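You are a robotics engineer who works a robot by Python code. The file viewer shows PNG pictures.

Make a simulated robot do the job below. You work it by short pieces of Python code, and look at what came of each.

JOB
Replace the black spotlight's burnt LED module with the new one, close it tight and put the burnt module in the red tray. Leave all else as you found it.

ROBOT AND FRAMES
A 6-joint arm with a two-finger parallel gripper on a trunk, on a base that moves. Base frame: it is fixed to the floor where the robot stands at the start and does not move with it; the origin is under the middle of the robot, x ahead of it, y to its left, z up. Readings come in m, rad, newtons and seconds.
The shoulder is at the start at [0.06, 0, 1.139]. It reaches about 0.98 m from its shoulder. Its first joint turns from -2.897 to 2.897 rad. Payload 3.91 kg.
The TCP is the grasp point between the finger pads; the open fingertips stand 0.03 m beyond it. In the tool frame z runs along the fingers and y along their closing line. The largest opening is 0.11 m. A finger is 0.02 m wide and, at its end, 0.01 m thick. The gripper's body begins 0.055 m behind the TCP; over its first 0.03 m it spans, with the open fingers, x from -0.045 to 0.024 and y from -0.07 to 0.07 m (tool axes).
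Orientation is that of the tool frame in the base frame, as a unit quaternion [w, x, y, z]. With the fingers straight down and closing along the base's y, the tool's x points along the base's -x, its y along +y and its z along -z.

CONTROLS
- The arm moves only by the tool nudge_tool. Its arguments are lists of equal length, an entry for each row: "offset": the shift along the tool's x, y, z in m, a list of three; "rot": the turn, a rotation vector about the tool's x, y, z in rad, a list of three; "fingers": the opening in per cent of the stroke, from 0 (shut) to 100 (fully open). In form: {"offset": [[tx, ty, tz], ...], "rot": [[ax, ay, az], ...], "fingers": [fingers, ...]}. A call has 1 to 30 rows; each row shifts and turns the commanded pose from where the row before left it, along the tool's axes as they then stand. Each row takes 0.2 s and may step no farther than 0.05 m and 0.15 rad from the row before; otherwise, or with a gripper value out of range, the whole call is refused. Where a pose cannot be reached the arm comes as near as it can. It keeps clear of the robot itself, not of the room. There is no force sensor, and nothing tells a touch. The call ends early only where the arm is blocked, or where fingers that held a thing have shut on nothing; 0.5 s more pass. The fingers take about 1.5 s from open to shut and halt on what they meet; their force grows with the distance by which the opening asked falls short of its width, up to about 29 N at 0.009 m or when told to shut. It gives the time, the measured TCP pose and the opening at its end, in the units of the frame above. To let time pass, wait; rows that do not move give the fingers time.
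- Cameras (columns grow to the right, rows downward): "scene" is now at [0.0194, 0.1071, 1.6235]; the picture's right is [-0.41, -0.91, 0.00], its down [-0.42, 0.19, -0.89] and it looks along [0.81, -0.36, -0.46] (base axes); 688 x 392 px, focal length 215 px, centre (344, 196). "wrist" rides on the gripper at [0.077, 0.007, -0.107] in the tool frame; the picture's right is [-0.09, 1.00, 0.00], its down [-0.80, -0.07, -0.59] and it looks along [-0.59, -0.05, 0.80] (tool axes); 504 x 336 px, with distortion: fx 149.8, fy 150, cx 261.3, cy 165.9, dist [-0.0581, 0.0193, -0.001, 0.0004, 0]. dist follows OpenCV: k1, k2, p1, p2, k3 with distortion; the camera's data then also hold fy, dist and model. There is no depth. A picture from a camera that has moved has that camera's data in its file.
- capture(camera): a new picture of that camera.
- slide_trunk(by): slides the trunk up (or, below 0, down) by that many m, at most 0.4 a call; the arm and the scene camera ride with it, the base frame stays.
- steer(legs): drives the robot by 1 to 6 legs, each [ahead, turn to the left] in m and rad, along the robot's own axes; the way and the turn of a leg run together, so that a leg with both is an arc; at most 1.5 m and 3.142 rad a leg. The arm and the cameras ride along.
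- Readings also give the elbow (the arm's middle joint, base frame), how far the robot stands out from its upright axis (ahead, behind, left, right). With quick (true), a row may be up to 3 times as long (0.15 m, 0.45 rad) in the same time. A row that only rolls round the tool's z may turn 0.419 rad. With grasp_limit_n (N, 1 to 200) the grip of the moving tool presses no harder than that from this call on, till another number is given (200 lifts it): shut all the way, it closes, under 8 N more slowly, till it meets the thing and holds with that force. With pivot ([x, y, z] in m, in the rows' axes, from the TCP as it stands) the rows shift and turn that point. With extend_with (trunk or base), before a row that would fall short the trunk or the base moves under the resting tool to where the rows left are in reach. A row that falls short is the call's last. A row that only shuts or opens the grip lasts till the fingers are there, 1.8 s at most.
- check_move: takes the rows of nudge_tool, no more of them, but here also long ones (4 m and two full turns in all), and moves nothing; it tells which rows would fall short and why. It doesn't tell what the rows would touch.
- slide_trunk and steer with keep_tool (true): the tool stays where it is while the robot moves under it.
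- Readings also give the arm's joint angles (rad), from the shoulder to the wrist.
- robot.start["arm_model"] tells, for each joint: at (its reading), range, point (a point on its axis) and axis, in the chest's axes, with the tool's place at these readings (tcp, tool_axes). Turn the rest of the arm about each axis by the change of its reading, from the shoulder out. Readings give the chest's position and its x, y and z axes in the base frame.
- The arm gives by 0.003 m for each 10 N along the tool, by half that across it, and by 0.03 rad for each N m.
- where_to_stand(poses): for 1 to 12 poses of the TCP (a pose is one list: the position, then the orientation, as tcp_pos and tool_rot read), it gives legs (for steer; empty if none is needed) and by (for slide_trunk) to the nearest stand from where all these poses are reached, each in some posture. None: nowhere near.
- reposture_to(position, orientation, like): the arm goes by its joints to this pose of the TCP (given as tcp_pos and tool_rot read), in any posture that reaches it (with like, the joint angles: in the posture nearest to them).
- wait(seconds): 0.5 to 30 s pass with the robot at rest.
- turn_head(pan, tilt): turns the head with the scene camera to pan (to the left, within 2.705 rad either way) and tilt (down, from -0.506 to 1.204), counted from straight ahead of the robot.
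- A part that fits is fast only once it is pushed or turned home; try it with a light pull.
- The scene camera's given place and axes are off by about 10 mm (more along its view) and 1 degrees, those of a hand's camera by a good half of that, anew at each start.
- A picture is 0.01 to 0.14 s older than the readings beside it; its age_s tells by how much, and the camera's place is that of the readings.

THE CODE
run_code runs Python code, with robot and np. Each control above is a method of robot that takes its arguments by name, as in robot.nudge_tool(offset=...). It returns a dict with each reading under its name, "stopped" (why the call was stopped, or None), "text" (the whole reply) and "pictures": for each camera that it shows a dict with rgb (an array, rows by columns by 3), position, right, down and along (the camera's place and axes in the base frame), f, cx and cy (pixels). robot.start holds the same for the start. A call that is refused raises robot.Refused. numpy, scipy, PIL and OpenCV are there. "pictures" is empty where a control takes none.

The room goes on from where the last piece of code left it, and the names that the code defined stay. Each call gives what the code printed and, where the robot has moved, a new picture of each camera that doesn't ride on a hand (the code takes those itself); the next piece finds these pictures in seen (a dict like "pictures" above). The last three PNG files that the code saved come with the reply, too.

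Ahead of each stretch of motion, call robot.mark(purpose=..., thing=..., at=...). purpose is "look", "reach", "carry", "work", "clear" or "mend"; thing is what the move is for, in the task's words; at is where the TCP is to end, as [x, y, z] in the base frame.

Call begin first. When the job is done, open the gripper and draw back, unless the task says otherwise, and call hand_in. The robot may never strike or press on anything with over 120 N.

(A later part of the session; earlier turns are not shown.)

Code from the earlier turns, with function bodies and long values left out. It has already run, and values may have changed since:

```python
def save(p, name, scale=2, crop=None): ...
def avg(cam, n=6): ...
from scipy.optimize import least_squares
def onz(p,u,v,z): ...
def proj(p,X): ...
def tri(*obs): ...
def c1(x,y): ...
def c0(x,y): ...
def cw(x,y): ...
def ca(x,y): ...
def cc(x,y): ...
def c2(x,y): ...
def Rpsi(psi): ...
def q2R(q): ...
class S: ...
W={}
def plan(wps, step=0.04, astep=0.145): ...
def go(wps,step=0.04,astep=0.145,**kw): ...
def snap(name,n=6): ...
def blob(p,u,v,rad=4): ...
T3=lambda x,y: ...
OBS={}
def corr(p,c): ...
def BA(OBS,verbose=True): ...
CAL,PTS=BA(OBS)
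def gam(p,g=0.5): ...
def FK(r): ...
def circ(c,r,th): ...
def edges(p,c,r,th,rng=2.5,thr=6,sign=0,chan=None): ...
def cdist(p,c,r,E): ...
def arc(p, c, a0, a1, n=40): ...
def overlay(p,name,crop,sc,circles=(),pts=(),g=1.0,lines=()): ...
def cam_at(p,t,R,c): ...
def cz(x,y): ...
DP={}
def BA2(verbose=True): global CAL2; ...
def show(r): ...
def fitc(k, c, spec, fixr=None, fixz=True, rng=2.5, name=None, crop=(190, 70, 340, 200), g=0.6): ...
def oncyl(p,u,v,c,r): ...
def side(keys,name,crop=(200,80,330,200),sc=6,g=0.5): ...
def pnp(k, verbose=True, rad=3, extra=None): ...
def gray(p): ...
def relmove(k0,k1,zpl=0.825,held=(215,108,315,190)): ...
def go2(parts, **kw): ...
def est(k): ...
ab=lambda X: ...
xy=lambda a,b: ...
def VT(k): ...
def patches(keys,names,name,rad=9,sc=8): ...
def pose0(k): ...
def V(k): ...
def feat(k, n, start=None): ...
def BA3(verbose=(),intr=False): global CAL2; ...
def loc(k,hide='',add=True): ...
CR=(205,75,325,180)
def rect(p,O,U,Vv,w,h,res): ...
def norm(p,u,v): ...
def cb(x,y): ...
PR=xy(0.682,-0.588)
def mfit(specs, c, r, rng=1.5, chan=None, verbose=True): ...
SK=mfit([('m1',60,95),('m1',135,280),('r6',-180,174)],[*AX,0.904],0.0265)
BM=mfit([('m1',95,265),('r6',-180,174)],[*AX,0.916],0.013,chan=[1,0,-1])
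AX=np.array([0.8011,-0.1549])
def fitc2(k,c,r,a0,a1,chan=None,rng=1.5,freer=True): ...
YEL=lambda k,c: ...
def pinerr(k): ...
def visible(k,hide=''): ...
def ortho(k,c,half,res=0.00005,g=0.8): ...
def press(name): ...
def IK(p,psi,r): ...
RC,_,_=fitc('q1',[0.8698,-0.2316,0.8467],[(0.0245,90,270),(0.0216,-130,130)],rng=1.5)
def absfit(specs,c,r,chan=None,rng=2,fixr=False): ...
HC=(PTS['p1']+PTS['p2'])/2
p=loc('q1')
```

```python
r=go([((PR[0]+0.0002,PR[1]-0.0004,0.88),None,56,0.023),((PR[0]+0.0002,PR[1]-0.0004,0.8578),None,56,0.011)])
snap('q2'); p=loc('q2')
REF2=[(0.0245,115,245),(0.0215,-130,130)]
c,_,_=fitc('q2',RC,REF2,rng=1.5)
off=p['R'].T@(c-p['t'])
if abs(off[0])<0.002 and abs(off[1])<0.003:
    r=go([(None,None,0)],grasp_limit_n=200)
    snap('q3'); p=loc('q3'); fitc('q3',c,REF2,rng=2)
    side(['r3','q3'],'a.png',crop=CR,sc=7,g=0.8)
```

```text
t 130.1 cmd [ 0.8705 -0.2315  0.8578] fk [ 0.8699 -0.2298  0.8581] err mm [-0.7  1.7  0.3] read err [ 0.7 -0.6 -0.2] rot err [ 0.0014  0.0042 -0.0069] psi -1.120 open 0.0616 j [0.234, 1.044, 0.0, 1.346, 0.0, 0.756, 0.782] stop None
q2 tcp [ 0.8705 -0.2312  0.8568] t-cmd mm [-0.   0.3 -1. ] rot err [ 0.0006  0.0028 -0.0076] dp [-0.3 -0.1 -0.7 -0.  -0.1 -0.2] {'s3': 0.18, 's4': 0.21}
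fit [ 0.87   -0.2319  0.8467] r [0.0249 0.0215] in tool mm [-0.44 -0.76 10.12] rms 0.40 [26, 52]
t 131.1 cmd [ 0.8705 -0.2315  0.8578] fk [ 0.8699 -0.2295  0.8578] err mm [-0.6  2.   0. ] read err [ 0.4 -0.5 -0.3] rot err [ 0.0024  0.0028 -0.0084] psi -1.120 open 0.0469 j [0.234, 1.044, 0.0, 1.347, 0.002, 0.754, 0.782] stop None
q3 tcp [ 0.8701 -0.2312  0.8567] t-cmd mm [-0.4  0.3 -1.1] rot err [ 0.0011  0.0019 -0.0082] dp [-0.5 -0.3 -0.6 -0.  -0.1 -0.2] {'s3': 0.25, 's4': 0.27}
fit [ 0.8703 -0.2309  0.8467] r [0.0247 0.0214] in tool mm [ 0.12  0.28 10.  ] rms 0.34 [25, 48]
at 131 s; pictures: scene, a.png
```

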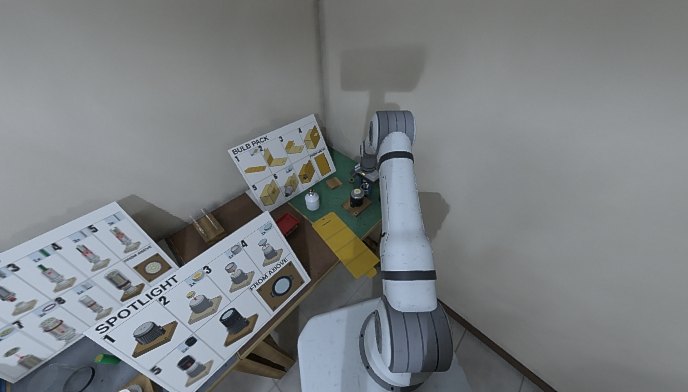

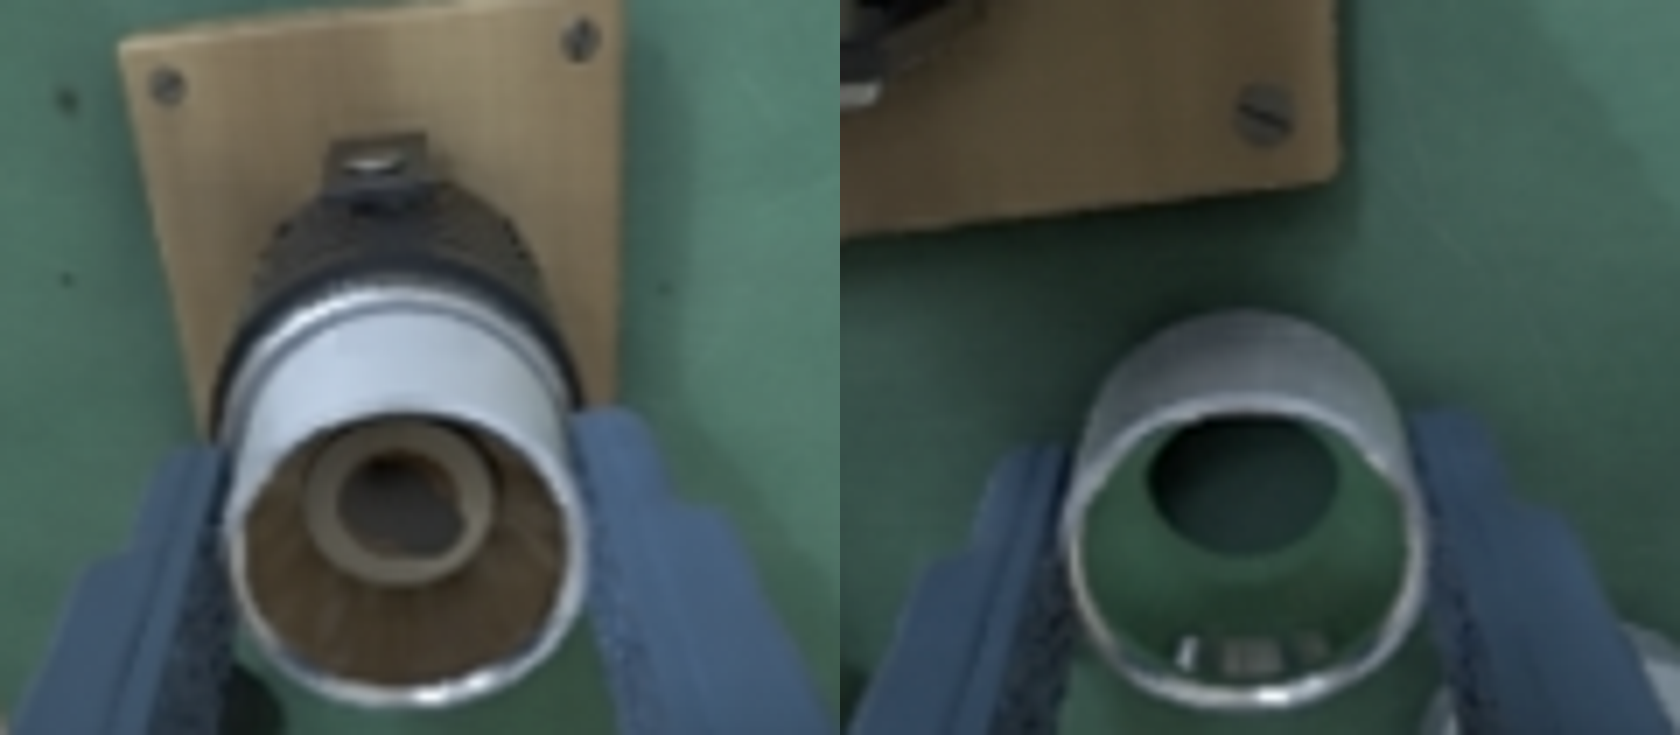

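```python
robot.mark(purpose='carry', thing="spotlight's reflector, back over the new module", at=[0.8012,-0.1552,0.940])
r=go([((S.p[0],S.p[1],0.868),None,0,0.006),((S.p[0],S.p[1],0.945),None,0,0.022),((S.p[0]-0.013,S.p[1]+0.014,0.968),None,0,0.02),((0.8006,-0.1553,0.968),None,0,0.02),((0.8006,-0.1553,0.9545),None,0,0.005)])
snap('q4'); p=loc('q4')
AX3=np.array([0.8012,-0.1552,0.9035])
def held(k,off):
    p=V(k); X=p['t']+p['R']@np.array(off); print('held part',X,'to axis mm',np.round((AX3-X)*1000,2)); return AX3-X
c,_,_=fitc(VT('q4'),[0,0,-0.0103],REF2,rng=1.5)
ROFF=[-0.0002,0.0002,0.0367]; e=held('q4',ROFF)
save(W['q4'],'a.png',12,(205,85,325,190))
```

```text
t 134.8 cmd [ 0.8006 -0.1553  0.9545] fk [ 0.8006 -0.1525  0.9551] err mm [-0.   2.8  0.6] read err [1.5 2.  0.9] rot err [ 0.0008  0.0032 -0.0069] psi -1.120 open 0.0469 j [0.145, 0.707, 0.0, 1.735, 0.0, 0.703, 0.871] stop None
q4 tcp [ 0.8014 -0.1541  0.9552] t-cmd mm [0.8 1.2 0.7] rot err [ 0.0004  0.0034 -0.0076] dp [-0.2 -1.   0.1 -0.2 -0.1 -0.2] {'d1': 0.04, 'd2': 0.03, 'd3': 0.06, 'd4': 0.02, 'd5': 0.06, 's1': 0.06, 's2': 0.2, 'd9': 0.05, 'd10': 0.07}
fit [ 0.001   0.     -0.0103] r [0.024  0.0227] in tool mm [-1.01  0.05 10.3 ] rms 0.51 [25, 39]
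held part [ 0.8015 -0.1542  0.9185] to axis mm [ -0.29  -1.04 -14.96]
at 135 s; pictures: scene, a.png
```

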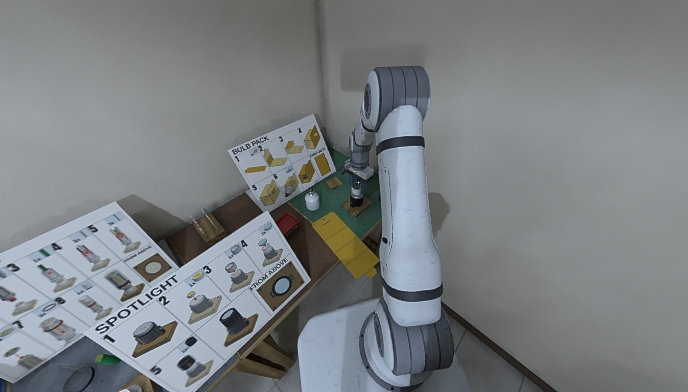

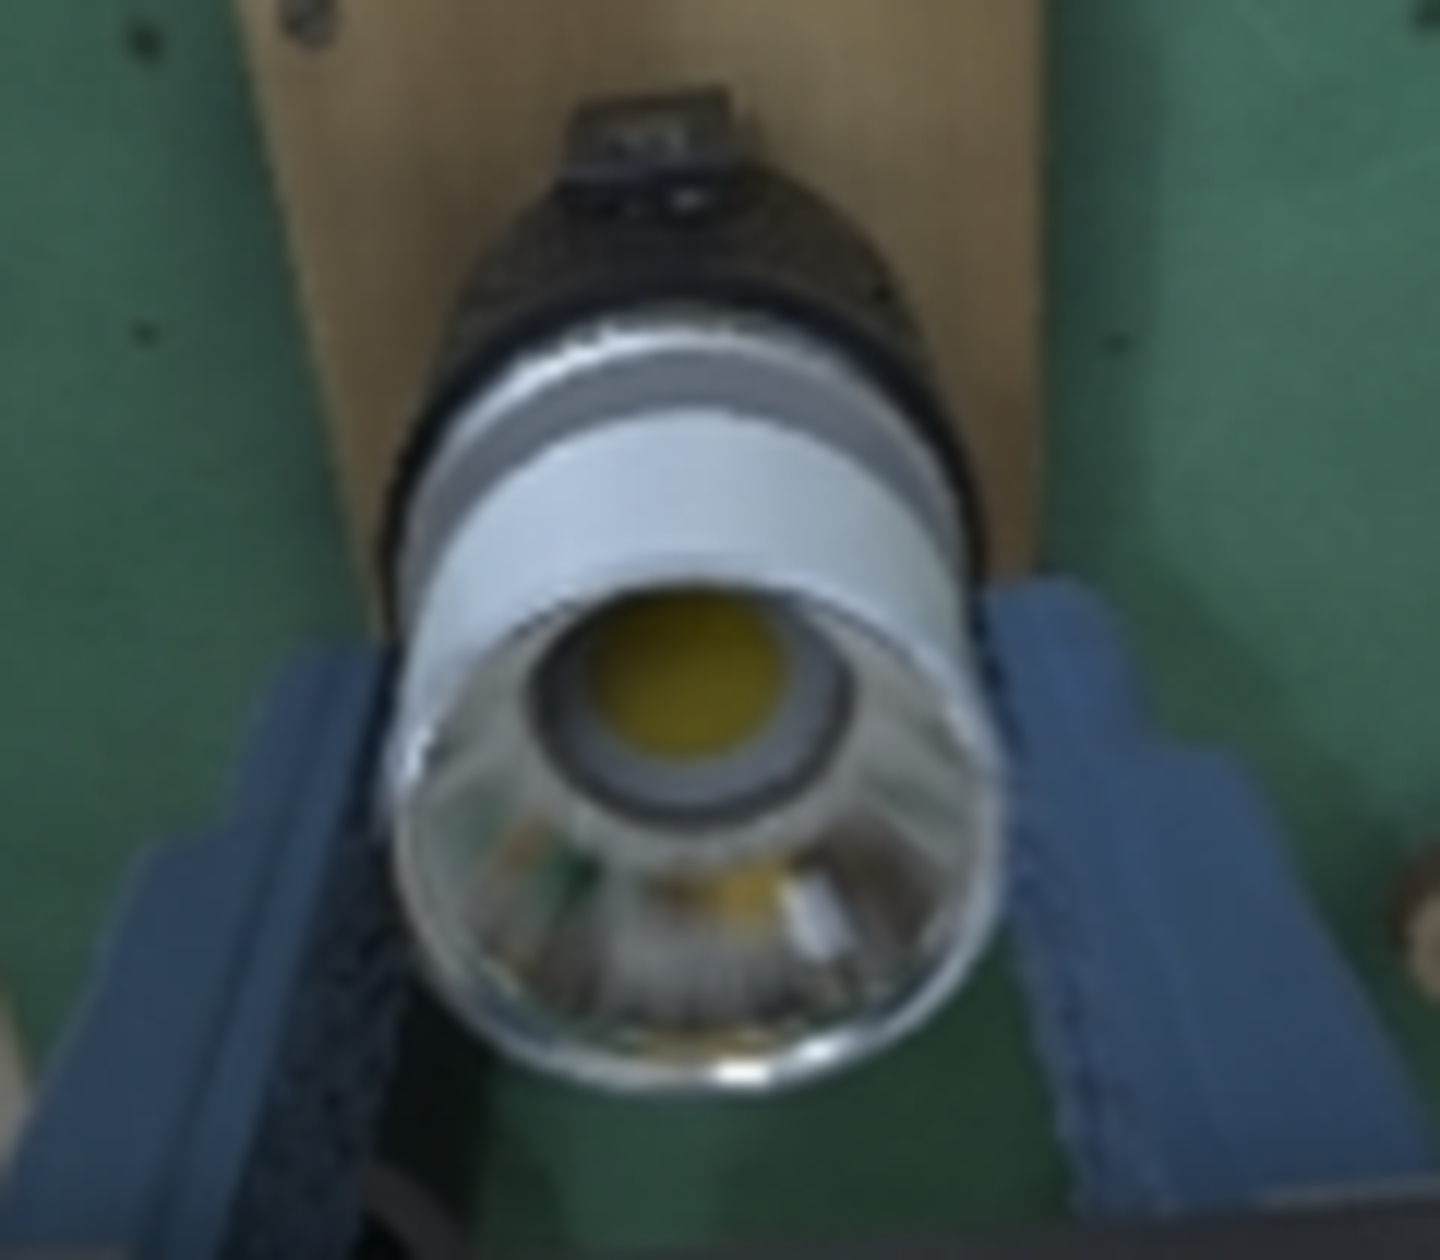

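```python
r=go([((0.8002,-0.1561,0.953),None,0),((0.8002,-0.1561,0.9365),None,0,0.0025)])
snap('q5'); p=loc('q5'); e=held('q5',ROFF); print(r['chest position'],r['chest axes'][2])
side(['r3','q5'],'a.png',crop=CR,sc=7,g=0.8)
```

```text
t 136.5 cmd [ 0.8002 -0.1561  0.9365] fk [ 0.801  -0.1549  0.9407] err mm [0.8 1.2 4.2] read err [ 1.2 -0.8  4.2] rot err [ 0.002   0.0021 -0.0075] psi -1.120 open 0.0469 j [0.148, 0.735, 0.0, 1.733, 0.002, 0.677, 0.867] stop None
q5 tcp [ 0.8011 -0.1553  0.9404] t-cmd mm [0.9 0.8 3.9] rot err [ 0.0015  0.0018 -0.0076] dp [ 0.1  0.6  0.4  0.3 -0.3  0.1] {'d1': 0.06, 'd2': 0.07, 'd3': 0.04, 'd4': 0.02, 'd5': 0.04, 's1': 0.11, 's2': 0.16, 'd9': 0.07, 'd10': 0.19}
held part [ 0.8013 -0.1553  0.9037] to axis mm [-0.14  0.09 -0.22]
[0.2038, -0.0061, 1.1393] [-0.0007, 0.0, 1.0]
at 137 s; pictures: scene, a.png
```

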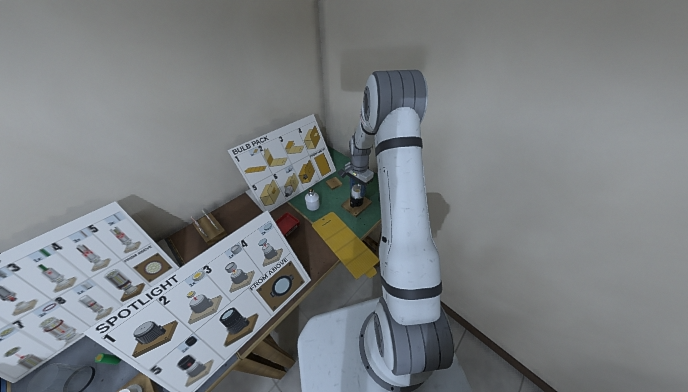

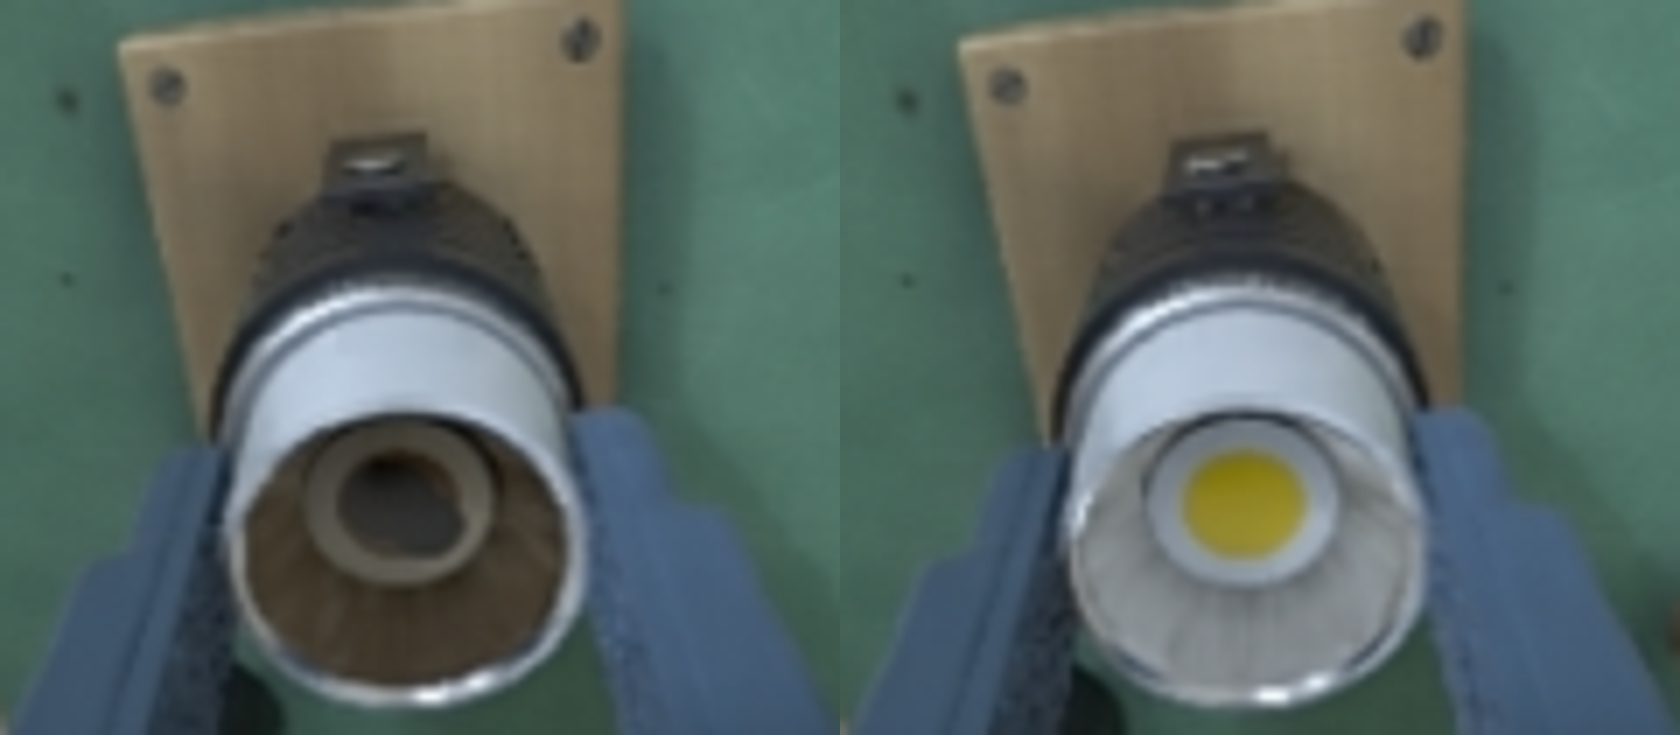

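```python
robot.mark(purpose='clear', thing="spotlight's reflector", at=[0.8002,-0.1561,0.975])
r=go([((S.p[0],S.p[1],0.9395),None,0),(None,None,56),((S.p[0],S.p[1],0.975),None,56,0.018)])
snap('q6'); p=loc('q6'); fitc('q6',[*AX,0.930],[(0.0245,90,270)],rng=1.5,fixr=True); fitc('r1',[*AX,0.930],[(0.0245,90,270)],rng=1.5,fixr=True)
robot.mark(purpose='reach', thing="spotlight's lens", at=[0.940,-0.259,0.8576])
r=go([((0.90,-0.229,0.972),None,57,0.03),((0.9405,-0.259,0.94),None,57,0.03),((0.9405,-0.259,0.88),None,57,0.025)])
snap('k1'); p=loc('k1')
LC,_,_=fitc('k1',[0.940,-0.259,0.835],[(0.0247,85,275)],rng=3)
save(W['k1'],'a.png',3)
```

```text
t 138.1 cmd [ 0.8002 -0.1561  0.975 ] fk [ 0.7996 -0.1543  0.976 ] err mm [-0.6  1.8  1. ] read err [0.1 0.7 0.6] rot err [ 0.0016  0.0008 -0.0064] psi -1.120 open 0.062 j [0.148, 0.668, 0.0, 1.737, 0.002, 0.738, 0.866] stop None
q6 tcp [ 0.7995 -0.1551  0.9755] t-cmd mm [-0.7  1.   0.5] rot err [ 0.0011  0.0011 -0.0069] dp [-0.4 -0.3 -0.1 -0.1  0.  -0.9] {'d1': 0.08, 'd2': 0.02, 'd3': 0.06, 'd4': 0.06, 'd5': 0.06, 's1': 0.1, 's2': 0.16, 'd9': 0.03, 'd10': 0.04}
fit [ 0.8014 -0.1551  0.93  ] r [0.0245] in tool mm [-0.88  1.69 45.49] rms 0.27 [36]
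fit [ 0.802  -0.1555  0.93  ] r [0.0245] in tool mm [ 1.15 -0.38 46.57] rms 0.22 [36]
t 140.6 cmd [ 0.9405 -0.259   0.88  ] fk [ 0.9403 -0.259   0.8788] err mm [-0.2 -0.  -1.2] read err [-1.7 -0.2 -1.4] rot err [ 0.0027  0.0027 -0.008 ] psi -1.120 open 0.062 j [0.239, 1.201, 0.0, 0.93, 0.002, 1.014, 0.777] stop None
k1 tcp [ 0.9411 -0.2593  0.8792] t-cmd mm [ 0.6 -0.3 -0.8] rot err [ 0.0021  0.0026 -0.0077] dp [ 1.3 -0.5  0.7 -0.8  0.1 -0.1] {'d7': 0.1, 's4': 0.17}
fit [ 0.9409 -0.2581  0.835 ] r [0.025] in tool mm [ 1.04  0.41 44.22] rms 0.09 [38]
at 141 s; pictures: scene, a.png
```

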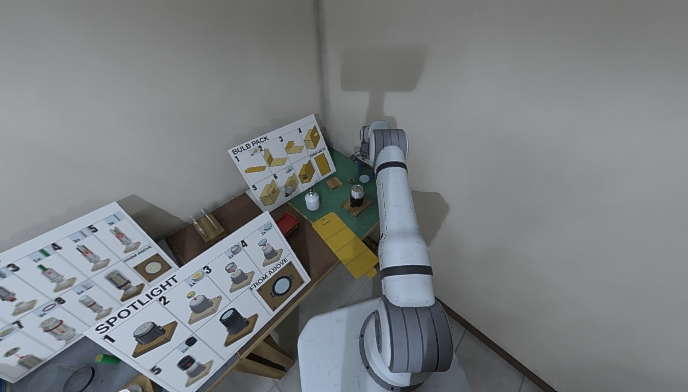

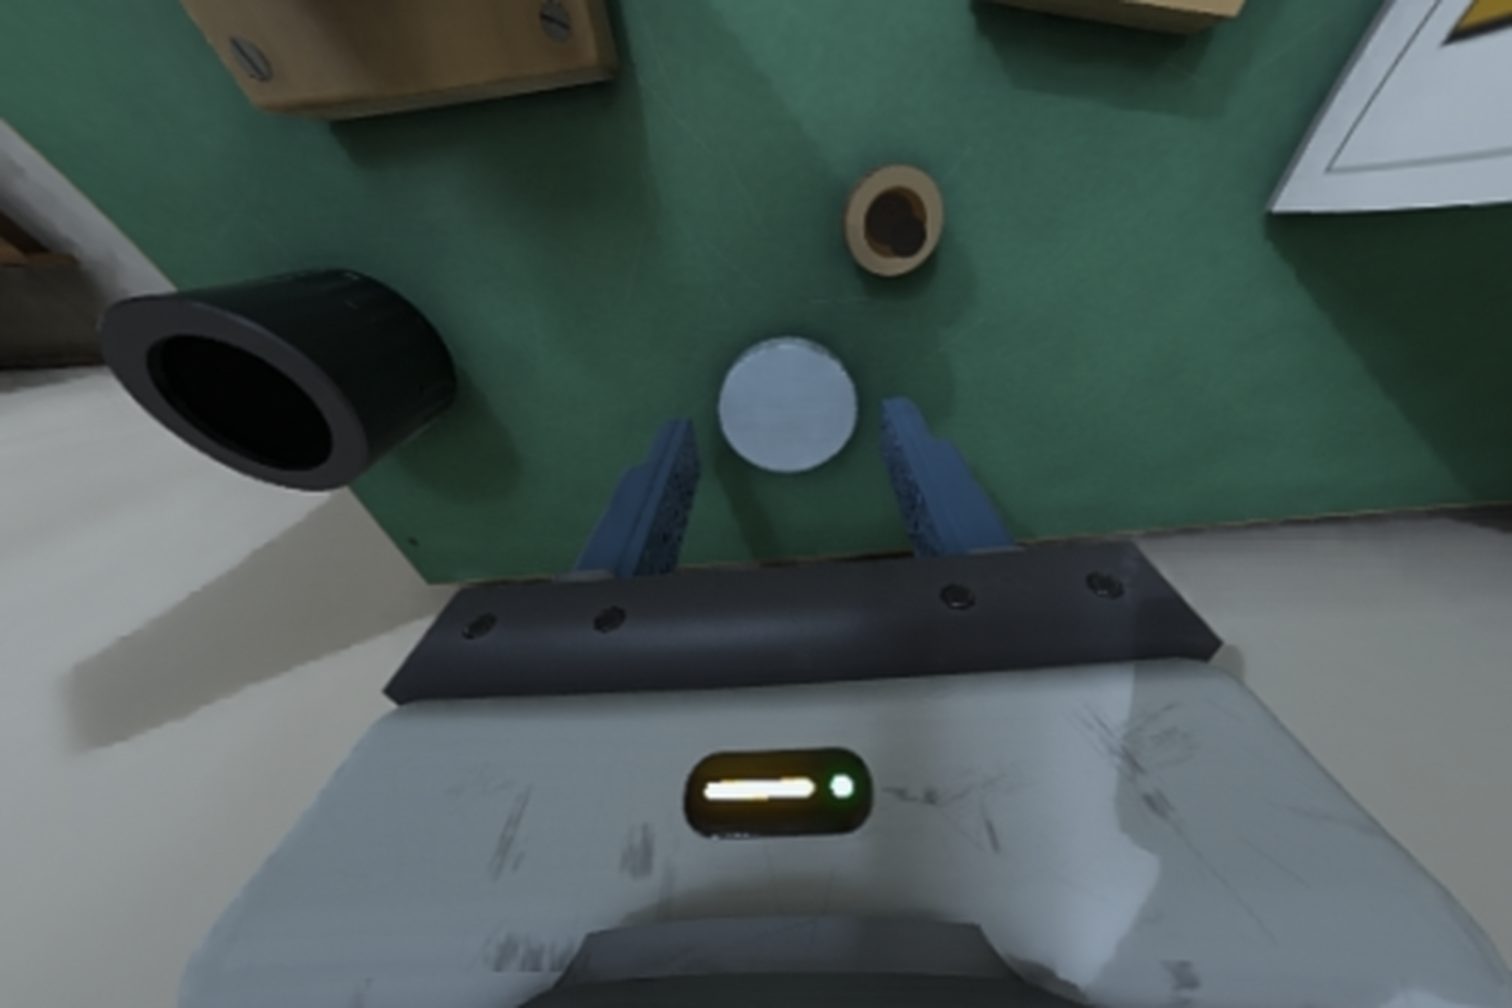

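```python
r=go([((0.9404,-0.2585,0.8585),None,57,0.011),(None,None,0)],grasp_limit_n=16)
snap('k2'); est('k2')
c,_,_=fitc(VT('k2'),[0,0,-0.0226],[(0.0246,115,245)],fixr=True); fitc(VT('l5'),[0,0,-0.0226],[(0.0246,115,245)],fixr=True)
assert 0.047<r['opening']<0.050
robot.mark(purpose='carry', thing="spotlight's lens, back onto the reflector", at=[0.8012,-0.1552,0.9625])
r=go([((S.p[0],S.p[1],0.868),None,0,0.006),((S.p[0],S.p[1],0.94),None,0,0.024),((0.905,-0.232,0.985),None,0,0.028),((0.8010,-0.1563,0.985),None,0,0.022),((0.8010,-0.1563,0.970),None,0,0.005)])
snap('k3'); p=loc('k3')
c,_,_=fitc(VT('k3'),[0,0,-0.0226],[(0.0246,115,245)],fixr=True)
LOFF=[-c[0],c[1],0.037]; e=held('k3',LOFF)
side(['k2','k3'],'a.png',crop=CR,sc=7,g=0.9)
```

```text
t 142.5 cmd [ 0.9404 -0.2585  0.8585] fk [ 0.9416 -0.2576  0.8578] err mm [ 1.2  0.9 -0.7] read err [ 1.3  1.  -1.5] rot err [ 0.0004  0.0014 -0.0069] psi -1.120 open 0.0487 j [0.236, 1.237, 0.0, 0.915, 0.0, 0.991, 0.78] stop None
k2 fk [ 0.9416 -0.2576  0.8578] read [0.9417, -0.2575, 0.857] cam [ 0.9425 -0.2572  0.857 ] mean [ 0.9419 -0.2574  0.8573]
fit [ 0.0012  0.     -0.0226] r [0.0246] in tool mm [-1.22  0.03 22.6 ] rms 0.13 [26]
fit [-0.0006  0.0003 -0.0226] r [0.0246] in tool mm [ 0.61  0.3  22.6 ] rms 0.09 [26]
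t 146.4 cmd [ 0.801  -0.1563  0.97  ] fk [ 0.8016 -0.1542  0.97  ] err mm [0.6 2.1 0. ] read err [ 0.5  2.  -1.4] rot err [ 0.002   0.0029 -0.0064] psi -1.120 open 0.0487 j [0.147, 0.682, 0.0, 1.73, 0.002, 0.733, 0.867] stop None
k3 tcp [ 0.8014 -0.155   0.9693] t-cmd mm [ 0.4  1.3 -0.7] rot err [ 0.0013  0.0032 -0.007 ] dp [-0.1 -0.7 -0.1 -0.3  0.1 -0.5] {'d1': 0.06, 'd2': 0.05, 'd3': 0.06, 'd4': 0.03, 'd5': 0.05, 's1': 0.08, 's2': 0.11, 'd9': 0.04, 'd10': 0.11}
fit [ 0.0012  0.     -0.0226] r [0.0246] in tool mm [-1.2   0.02 22.6 ] rms 0.18 [26]
held part [ 0.8018 -0.156   0.9323] to axis mm [ -0.59   0.81 -28.82]
at 146 s; pictures: scene, a.png
```

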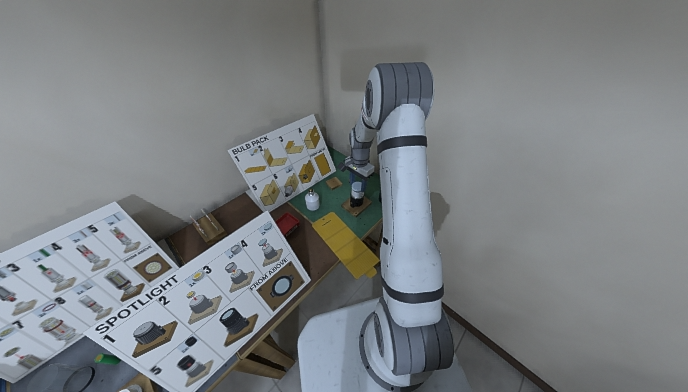

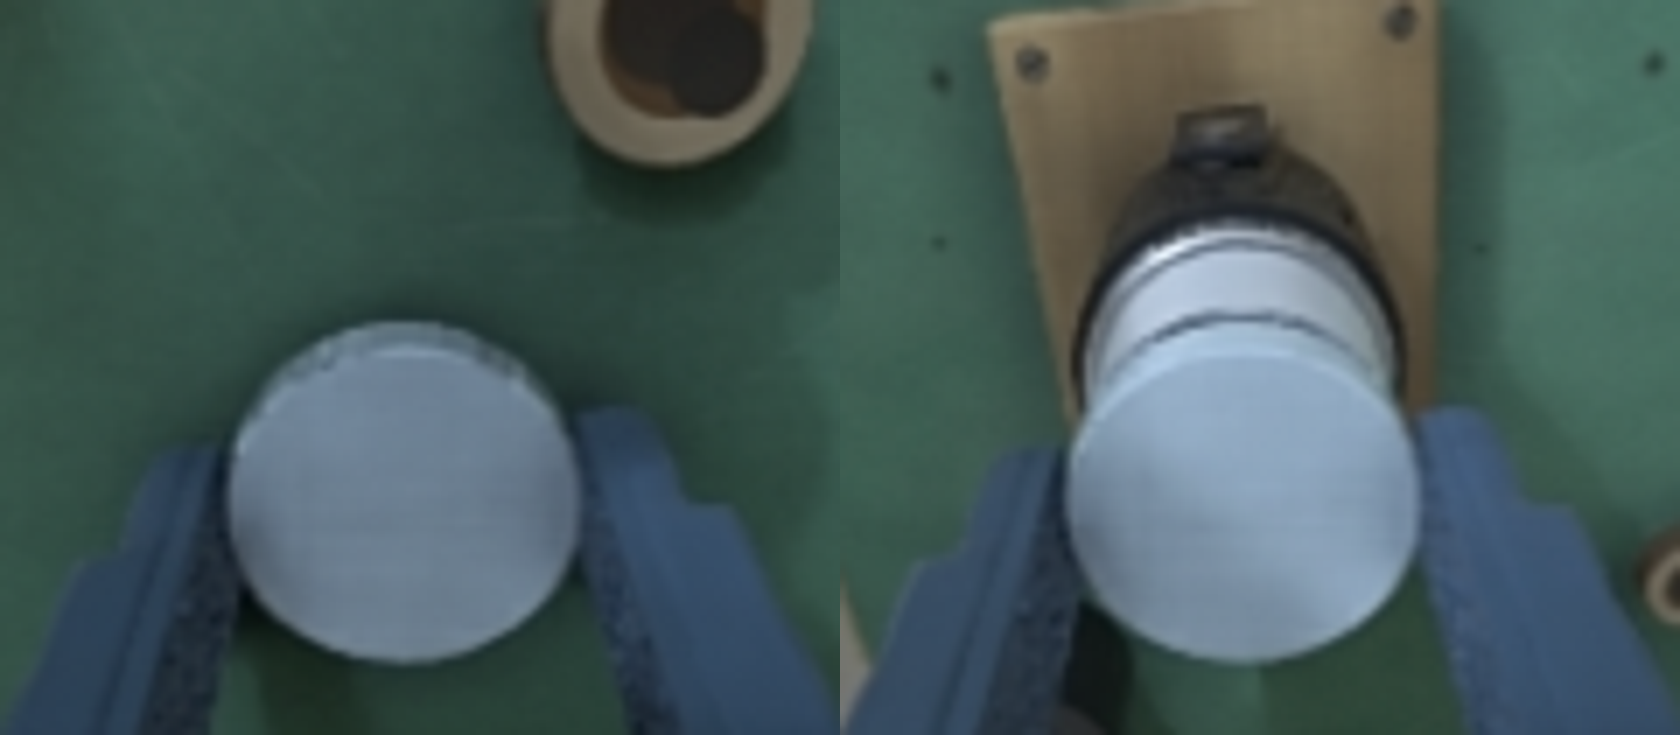

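```python
r=go([((0.8006,-0.1557,0.969),None,0),((0.8006,-0.1557,0.9595),None,0,0.002)])
snap('k4'); p=loc('k4'); e=held('k4',LOFF); print(r['chest position'],r['chest axes'][2])
fitc('k4',[*AX,0.940],[(0.0246,115,245)],fixr=True)
side(['l3','k4'],'a.png',crop=CR,sc=7,g=0.9)
```

```text
t 147.8 cmd [ 0.8006 -0.1557  0.9595] fk [ 0.8016 -0.1543  0.9625] err mm [1.  1.4 3. ] read err [0.9 3.2 3.4] rot err [ 0.0017  0.0014 -0.0064] psi -1.120 open 0.0487 j [0.147, 0.696, 0.0, 1.731, 0.002, 0.717, 0.867] stop None
k4 tcp [ 0.8017 -0.1543  0.9623] t-cmd mm [1.1 1.4 2.8] rot err [ 0.0013  0.0012 -0.007 ] dp [ 0.3 -0.9  0.2 -0.2 -0.2 -0.2] {'d1': 0.07, 'd2': 0.06, 'd3': 0.08, 'd4': 0.08, 'd5': 0.03, 's1': 0.08, 's2': 0.04, 'd9': 0.03, 'd10': 0.12}
held part [ 0.8022 -0.1554  0.9253] to axis mm [ -1.     0.17 -21.8 ]
[0.2042, -0.006, 1.139] [-0.0004, 0.0001, 1.0]
fit [ 0.8022 -0.1551  0.94  ] r [0.0246] in tool mm [-0.91  0.13 22.3 ] rms 0.10 [26]
at 148 s; pictures: scene, a.png
```

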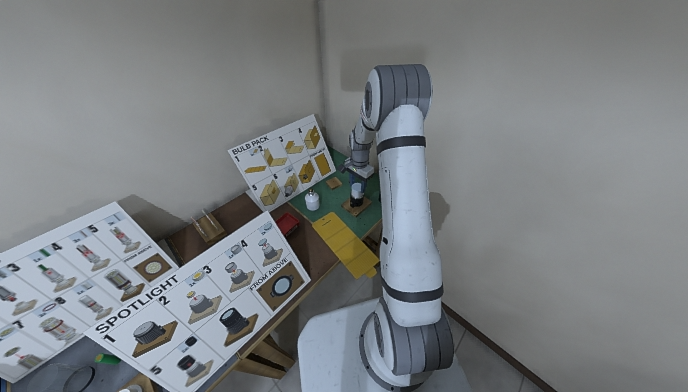

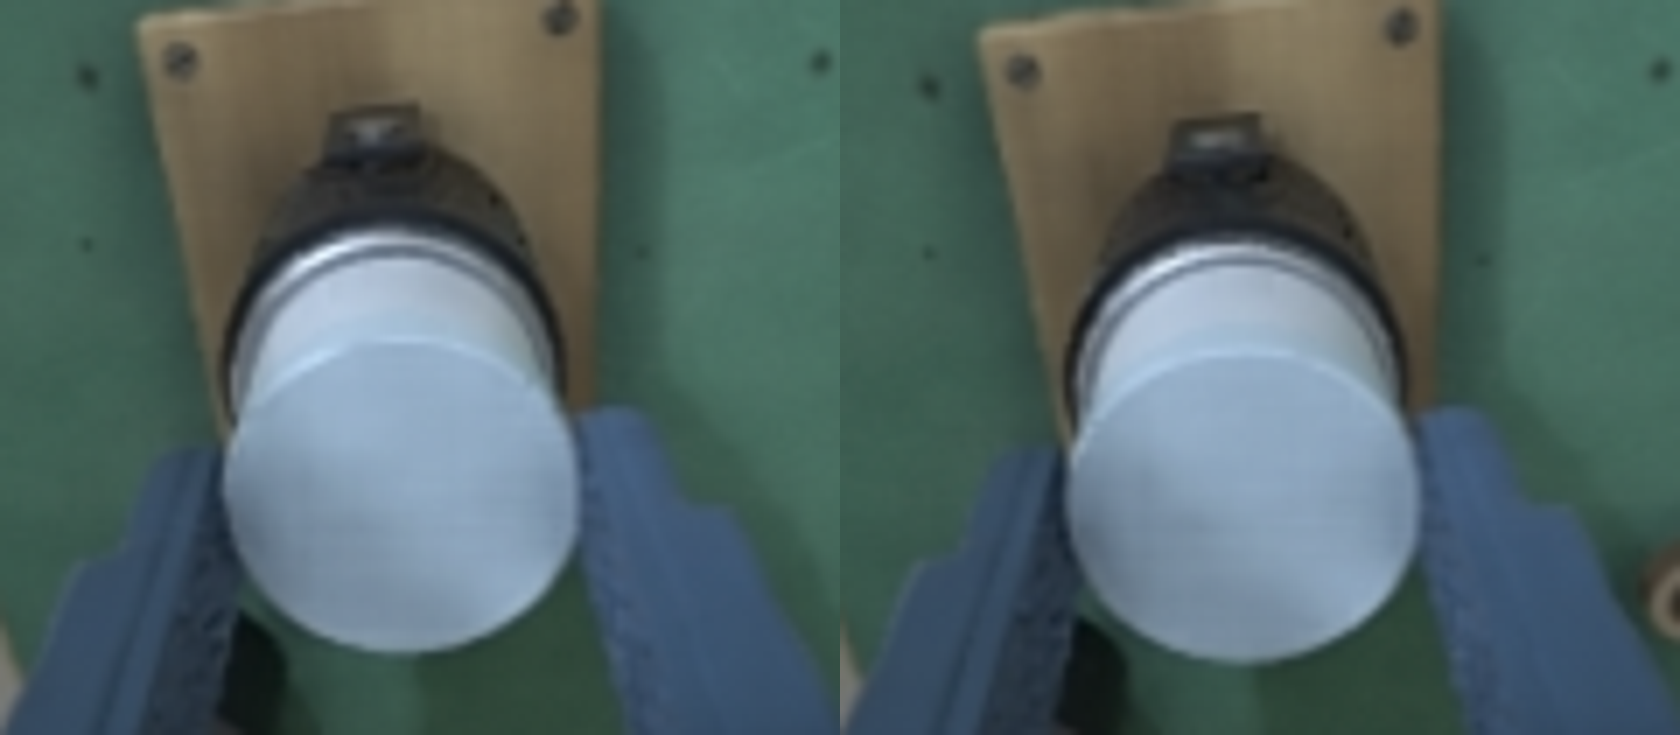

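```python
r=go([((0.8000,-0.1557,0.9625),None,0,0.0016)])
robot.mark(purpose='clear', thing="spotlight's lens", at=[0.800,-0.1557,0.985])
r=go([(None,None,58),((0.8000,-0.1557,0.985),None,66,0.012)])
snap('k5'); p=loc('k5')
fitc('k5',[*AX,0.940],[(0.0248,80,280)]); fitc('l1',[*AX,0.940],[(0.0248,80,280)])
side(['l1','k5'],'a.png',crop=CR,sc=7,g=0.9)
```

```text
t 148.6 cmd [ 0.8    -0.1557  0.9625] fk [ 0.8001 -0.1544  0.962 ] err mm [ 0.1  1.3 -0.5] read err [0.2 1.3 0.4] rot err [ 0.0023  0.004  -0.0074] psi -1.120 open 0.0487 j [0.148, 0.693, 0.0, 1.737, 0.002, 0.716, 0.867] stop None
t 150.1 cmd [ 0.8    -0.1557  0.985 ] fk [ 0.8011 -0.1529  0.9841] err mm [ 1.1  2.8 -0.9] read err [ 0.   2.  -1.2] rot err [ 0.0016  0.0011 -0.0064] psi -1.120 open 0.0731 j [0.145, 0.656, 0.0, 1.731, 0.002, 0.756, 0.869] stop None
k5 tcp [ 0.8005 -0.1534  0.9838] t-cmd mm [ 0.5  2.3 -1.2] rot err [ 0.0015  0.0013 -0.007 ] dp [-0.1 -0.4 -0.  -0.2  0.1  0.1] {'d1': 0.03, 'd2': 0.03, 'd3': 0.04, 'd4': 0.03, 'd5': 0.05, 's1': 0.15, 's2': 0.17, 'd9': 0.0, 'd10': 0.13}
fit [ 0.8008 -0.155   0.94  ] r [0.025] in tool mm [-1.61 -0.34 43.81] rms 0.09 [40]
fit [ 0.801  -0.1552  0.94  ] r [0.0249] in tool mm [-0.61  1.98 45.59] rms 0.10 [40]
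at 150 s; pictures: scene, a.png
```

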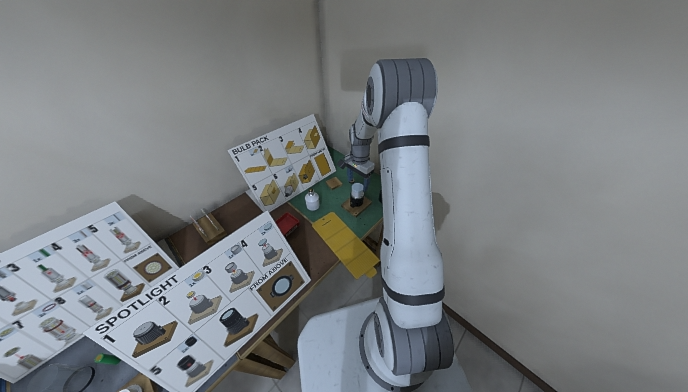

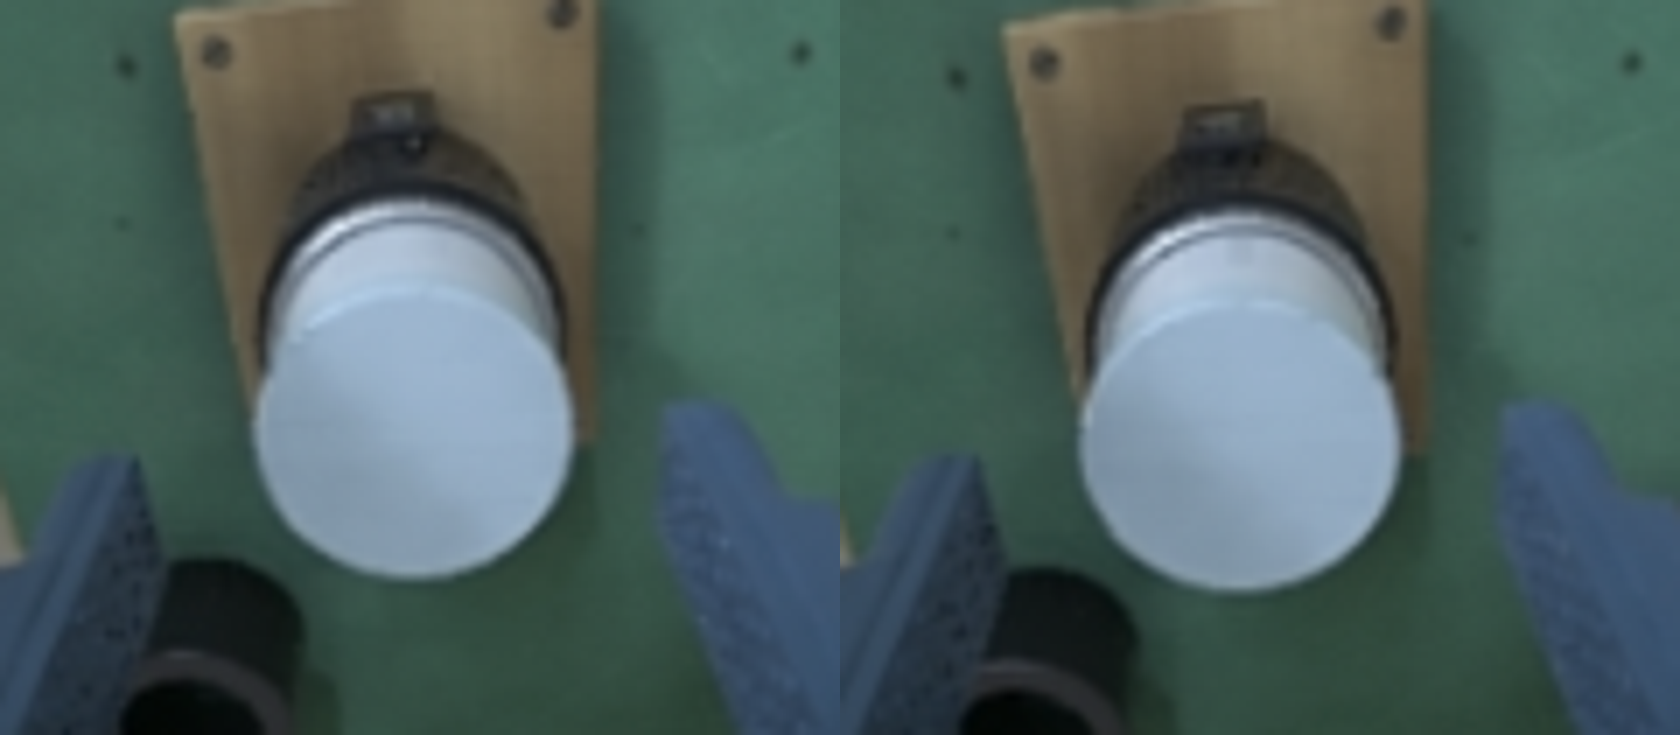

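```python
robot.mark(purpose='reach', thing="spotlight's bezel", at=[0.787,-0.2945,0.856])
r=go([((0.790,-0.262,0.982),None,68,0.03),((0.7868,-0.2950,0.95),None,68,0.025),((0.7868,-0.2950,0.905),None,68,0.023)])
snap('z1'); p=loc('z1')
BZ=[(0.0207,-60,60),(0.0294,100,260)]
c,_,_=fitc('z1',[0.787,-0.2945,0.8678],BZ,fixr=True,rng=3,name='a.png')
d=c[:2]-p['t'][:2]; print(d); assert np.linalg.norm(d)<0.005
r=go([((S.p[0]+d[0],S.p[1]+d[1],0.885),None,68,0.02),((S.p[0]+d[0],S.p[1]+d[1],0.8568),None,68,0.015)])
snap('z2'); p=loc('z2')
BZ2=[(0.0207,-50,50),(0.0294,95,112),(0.0294,-112,-95)]
fitc('z2',c,BZ2,fixr=True); fitc('z2',c,BZ2,fixr=True,fixz=False); fitc(VT('b2'),[0,0,0.011],BZ2,fixr=True,fixz=False)
```

```text
t 152.2 cmd [ 0.7868 -0.295   0.905 ] fk [ 0.785  -0.2934  0.9048] err mm [-1.8  1.6 -0.2] read err [-1.9  0.9 -0.6] rot err [ 0.002   0.0014 -0.0085] psi -1.120 open 0.0762 j [0.384, 0.86, 0.0, 1.593, 0.002, 0.691, 0.632] stop None
z1 tcp [ 0.7845 -0.2942  0.9042] t-cmd mm [-2.3  0.8 -0.8] rot err [ 0.0014  0.0021 -0.0068] dp [-0.6 -0.7 -0.2 -0.8  0.1  1.3] {'d7': 0.23, 's3': 0.32, 's4': 0.58}
fit [ 0.7868 -0.294   0.8678] r [0.0207 0.0294] in tool mm [-0.92  2.21 36.39] rms 0.21 [24, 32]
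[0.0023 0.0002]
t 153.3 cmd [ 0.7891 -0.2948  0.8568] fk [ 0.7874 -0.2948  0.8572] err mm [-1.7  0.   0.4] read err [-2.8  0.3  0.8] rot err [ 0.0017  0.0009 -0.0085] psi -1.120 open 0.0762 j [0.384, 0.951, 0.0, 1.567, 0.002, 0.625, 0.632] stop None
z2 tcp [ 0.7864 -0.2947  0.8557] t-cmd mm [-2.7  0.1 -1.1] rot err [ 0.0018  0.0018 -0.0071] dp [-0.3 -0.  -1.1 -0.2  0.1 -0.3] {'s3': 0.14, 's4': 0.21}
fit [ 0.7867 -0.2934  0.8678] r [0.0207 0.0294 0.0294] in tool mm [  1.1    0.83 -12.13] rms 0.34 [20, 8, 8]
fit [ 0.787  -0.2942  0.8662] r [0.0207 0.0294 0.0294] in tool mm [  0.24   0.74 -10.56] rms 0.23 [20, 8, 8]
fit [0.0003 0.     0.0118] r [0.0207 0.0294 0.0294] in tool mm [ -0.3    0.04 -11.84] rms 0.30 [19, 8, 7]
at 153 s; pictures: scene, a.png
```

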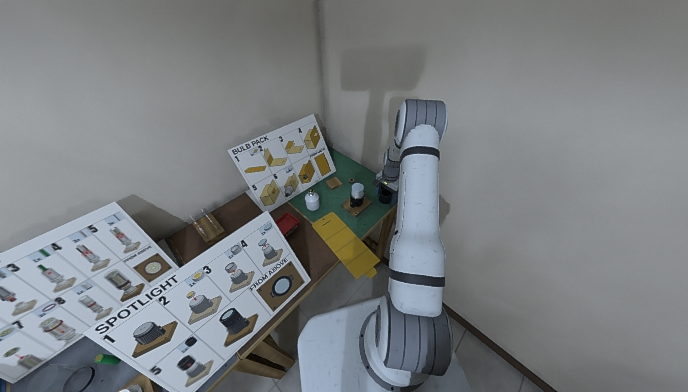

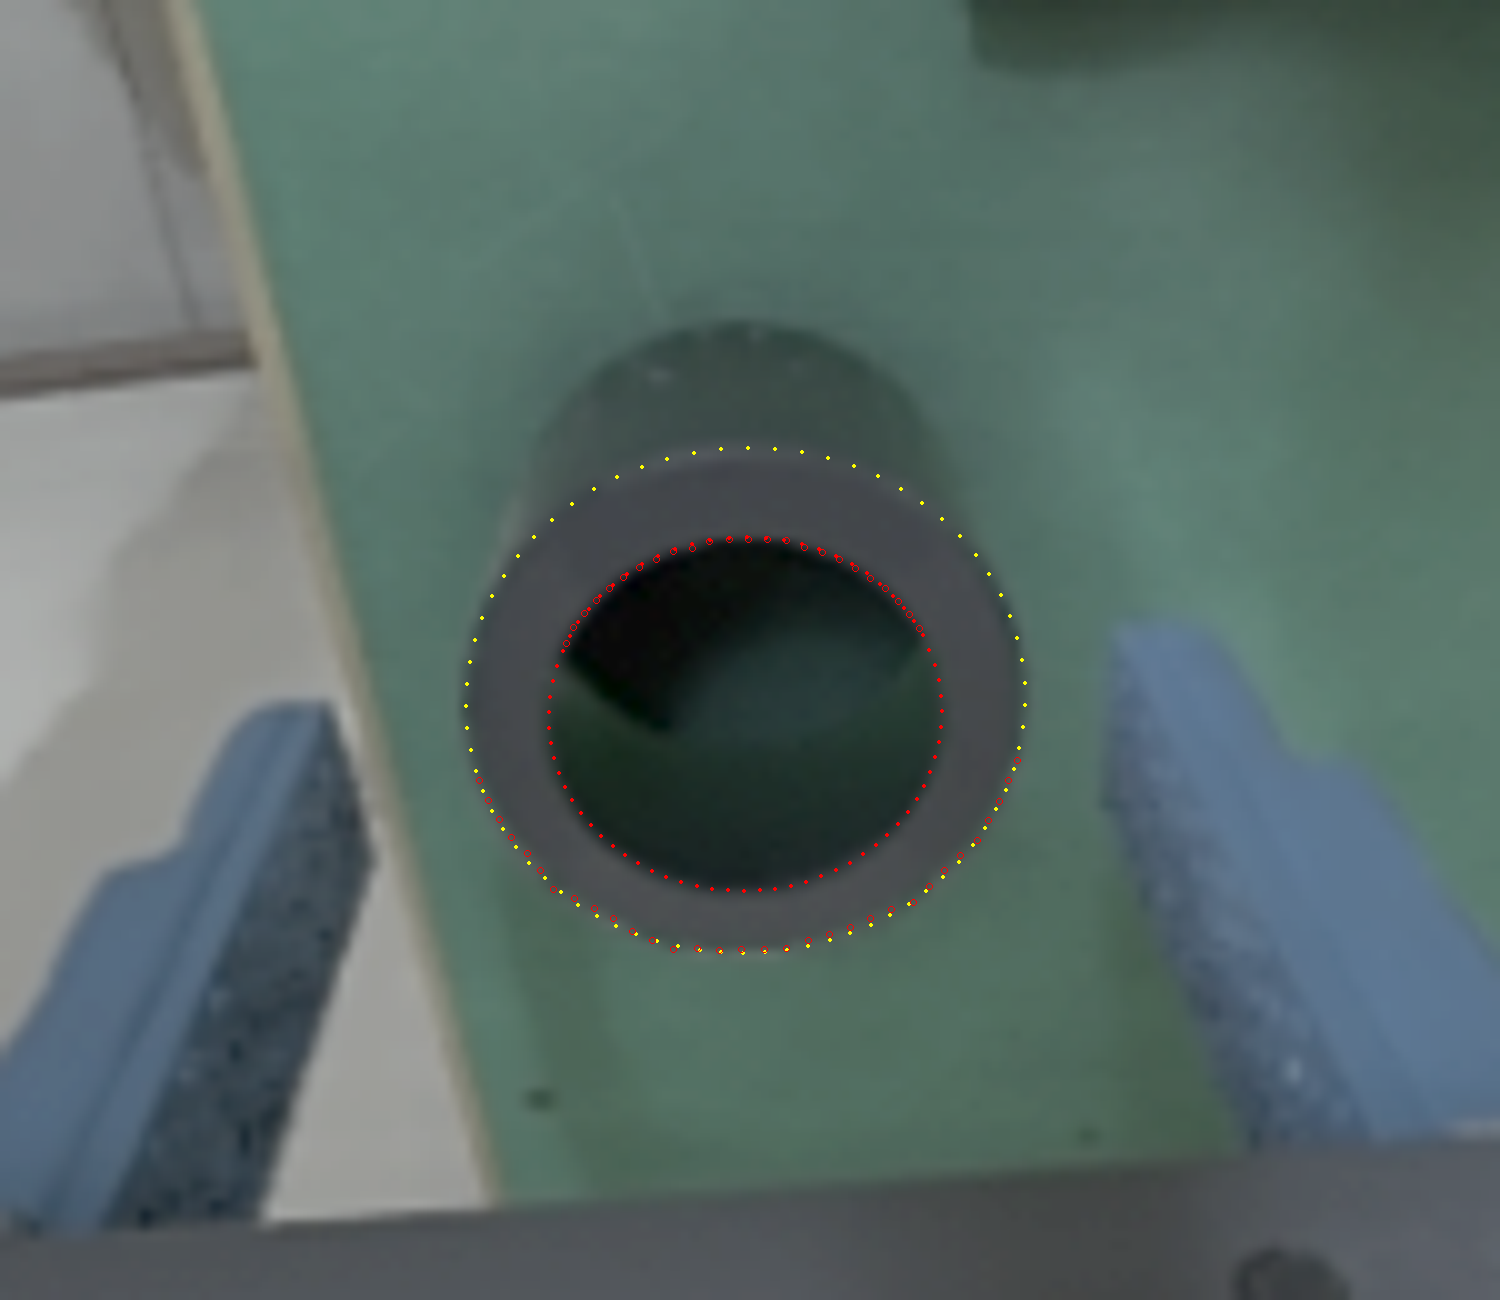

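```python
r=go([(None,None,0)],grasp_limit_n=200)
snap('z3')
robot.mark(purpose='carry', thing="spotlight's bezel, back over the lens", at=[0.801,-0.1552,0.938])
r=go([((S.p[0],S.p[1],0.868),None,0,0.006),((S.p[0],S.p[1],0.95),None,0,0.024),((0.791,-0.265,0.996),-0.55,0,0.025),((0.8005,-0.1562,0.996),0.6,0,0.02),((0.8005,-0.1562,0.981),None,0,0.005)])
snap('z4'); p=loc('z4')
for k in ('z3','z4'): c,_,_=fitc(VT(k),[0,0,0.011],BZ2,fixr=True,fixz=False); fitc(VT(k),[0,0,0.0113],BZ2,fixr=True)
BOFF=[0.0004,0.0002,0.036]; e=held('z4',BOFF)
side(['z3','z4'],'a.png')
```

```text
t 154.5 cmd [ 0.7891 -0.2948  0.8568] fk [ 0.7862 -0.2942  0.858 ] err mm [-2.9  0.6  1.2] read err [-3.1  0.8  1. ] rot err [ 0.0021  0.0015 -0.0085] psi -1.120 open 0.0594 j [0.384, 0.948, 0.0, 1.571, 0.002, 0.625, 0.632] stop None
t 159.1 cmd [ 0.8005 -0.1562  0.981 ] fk [ 0.8016 -0.1544  0.9816] err mm [1.1 1.8 0.6] read err [1.1 1.7 0.2] rot err [-0.0003 -0.0004 -0.0079] psi 0.600 open 0.0594 j [0.147, 0.661, 0.0, 1.73, 0.0, 0.75, -0.85] stop None
z4 tcp [ 0.8011 -0.1553  0.9815] t-cmd mm [0.6 0.9 0.5] rot err [ 0.0001  0.0003 -0.006 ] dp [-0.5 -0.6 -0.   0.1 -0.1  0.1] {'d2': 0.06, 'd3': 0.14, 'd4': 0.08, 'd5': 0.05, 'd6': 0.07, 'hole': 0.21, 's1': 0.09, 's4': 0.35, 'd10': 0.06}
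fit [-0.0004  0.0003  0.0107] r [0.0207 0.0294 0.0294] in tool mm [  0.37   0.3  -10.66] rms 0.28 [19, 8, 8]
fit [-0.0007  0.0003  0.0113] r [0.0207 0.0294 0.0294] in tool mm [  0.73   0.28 -11.3 ] rms 0.31 [19, 8, 8]
fit [-0.0002  0.0001  0.0102] r [0.0207 0.0294 0.0294] in tool mm [  0.2    0.15 -10.19] rms 0.31 [20, 8, 8]
fit [-0.0008  0.0003  0.0113] r [0.0207 0.0294 0.0294] in tool mm [  0.81   0.31 -11.3 ] rms 0.36 [20, 8, 8]
held part [ 0.8007 -0.1553  0.9455] to axis mm [  0.51   0.15 -41.99]
at 159 s; pictures: scene, a.png
```

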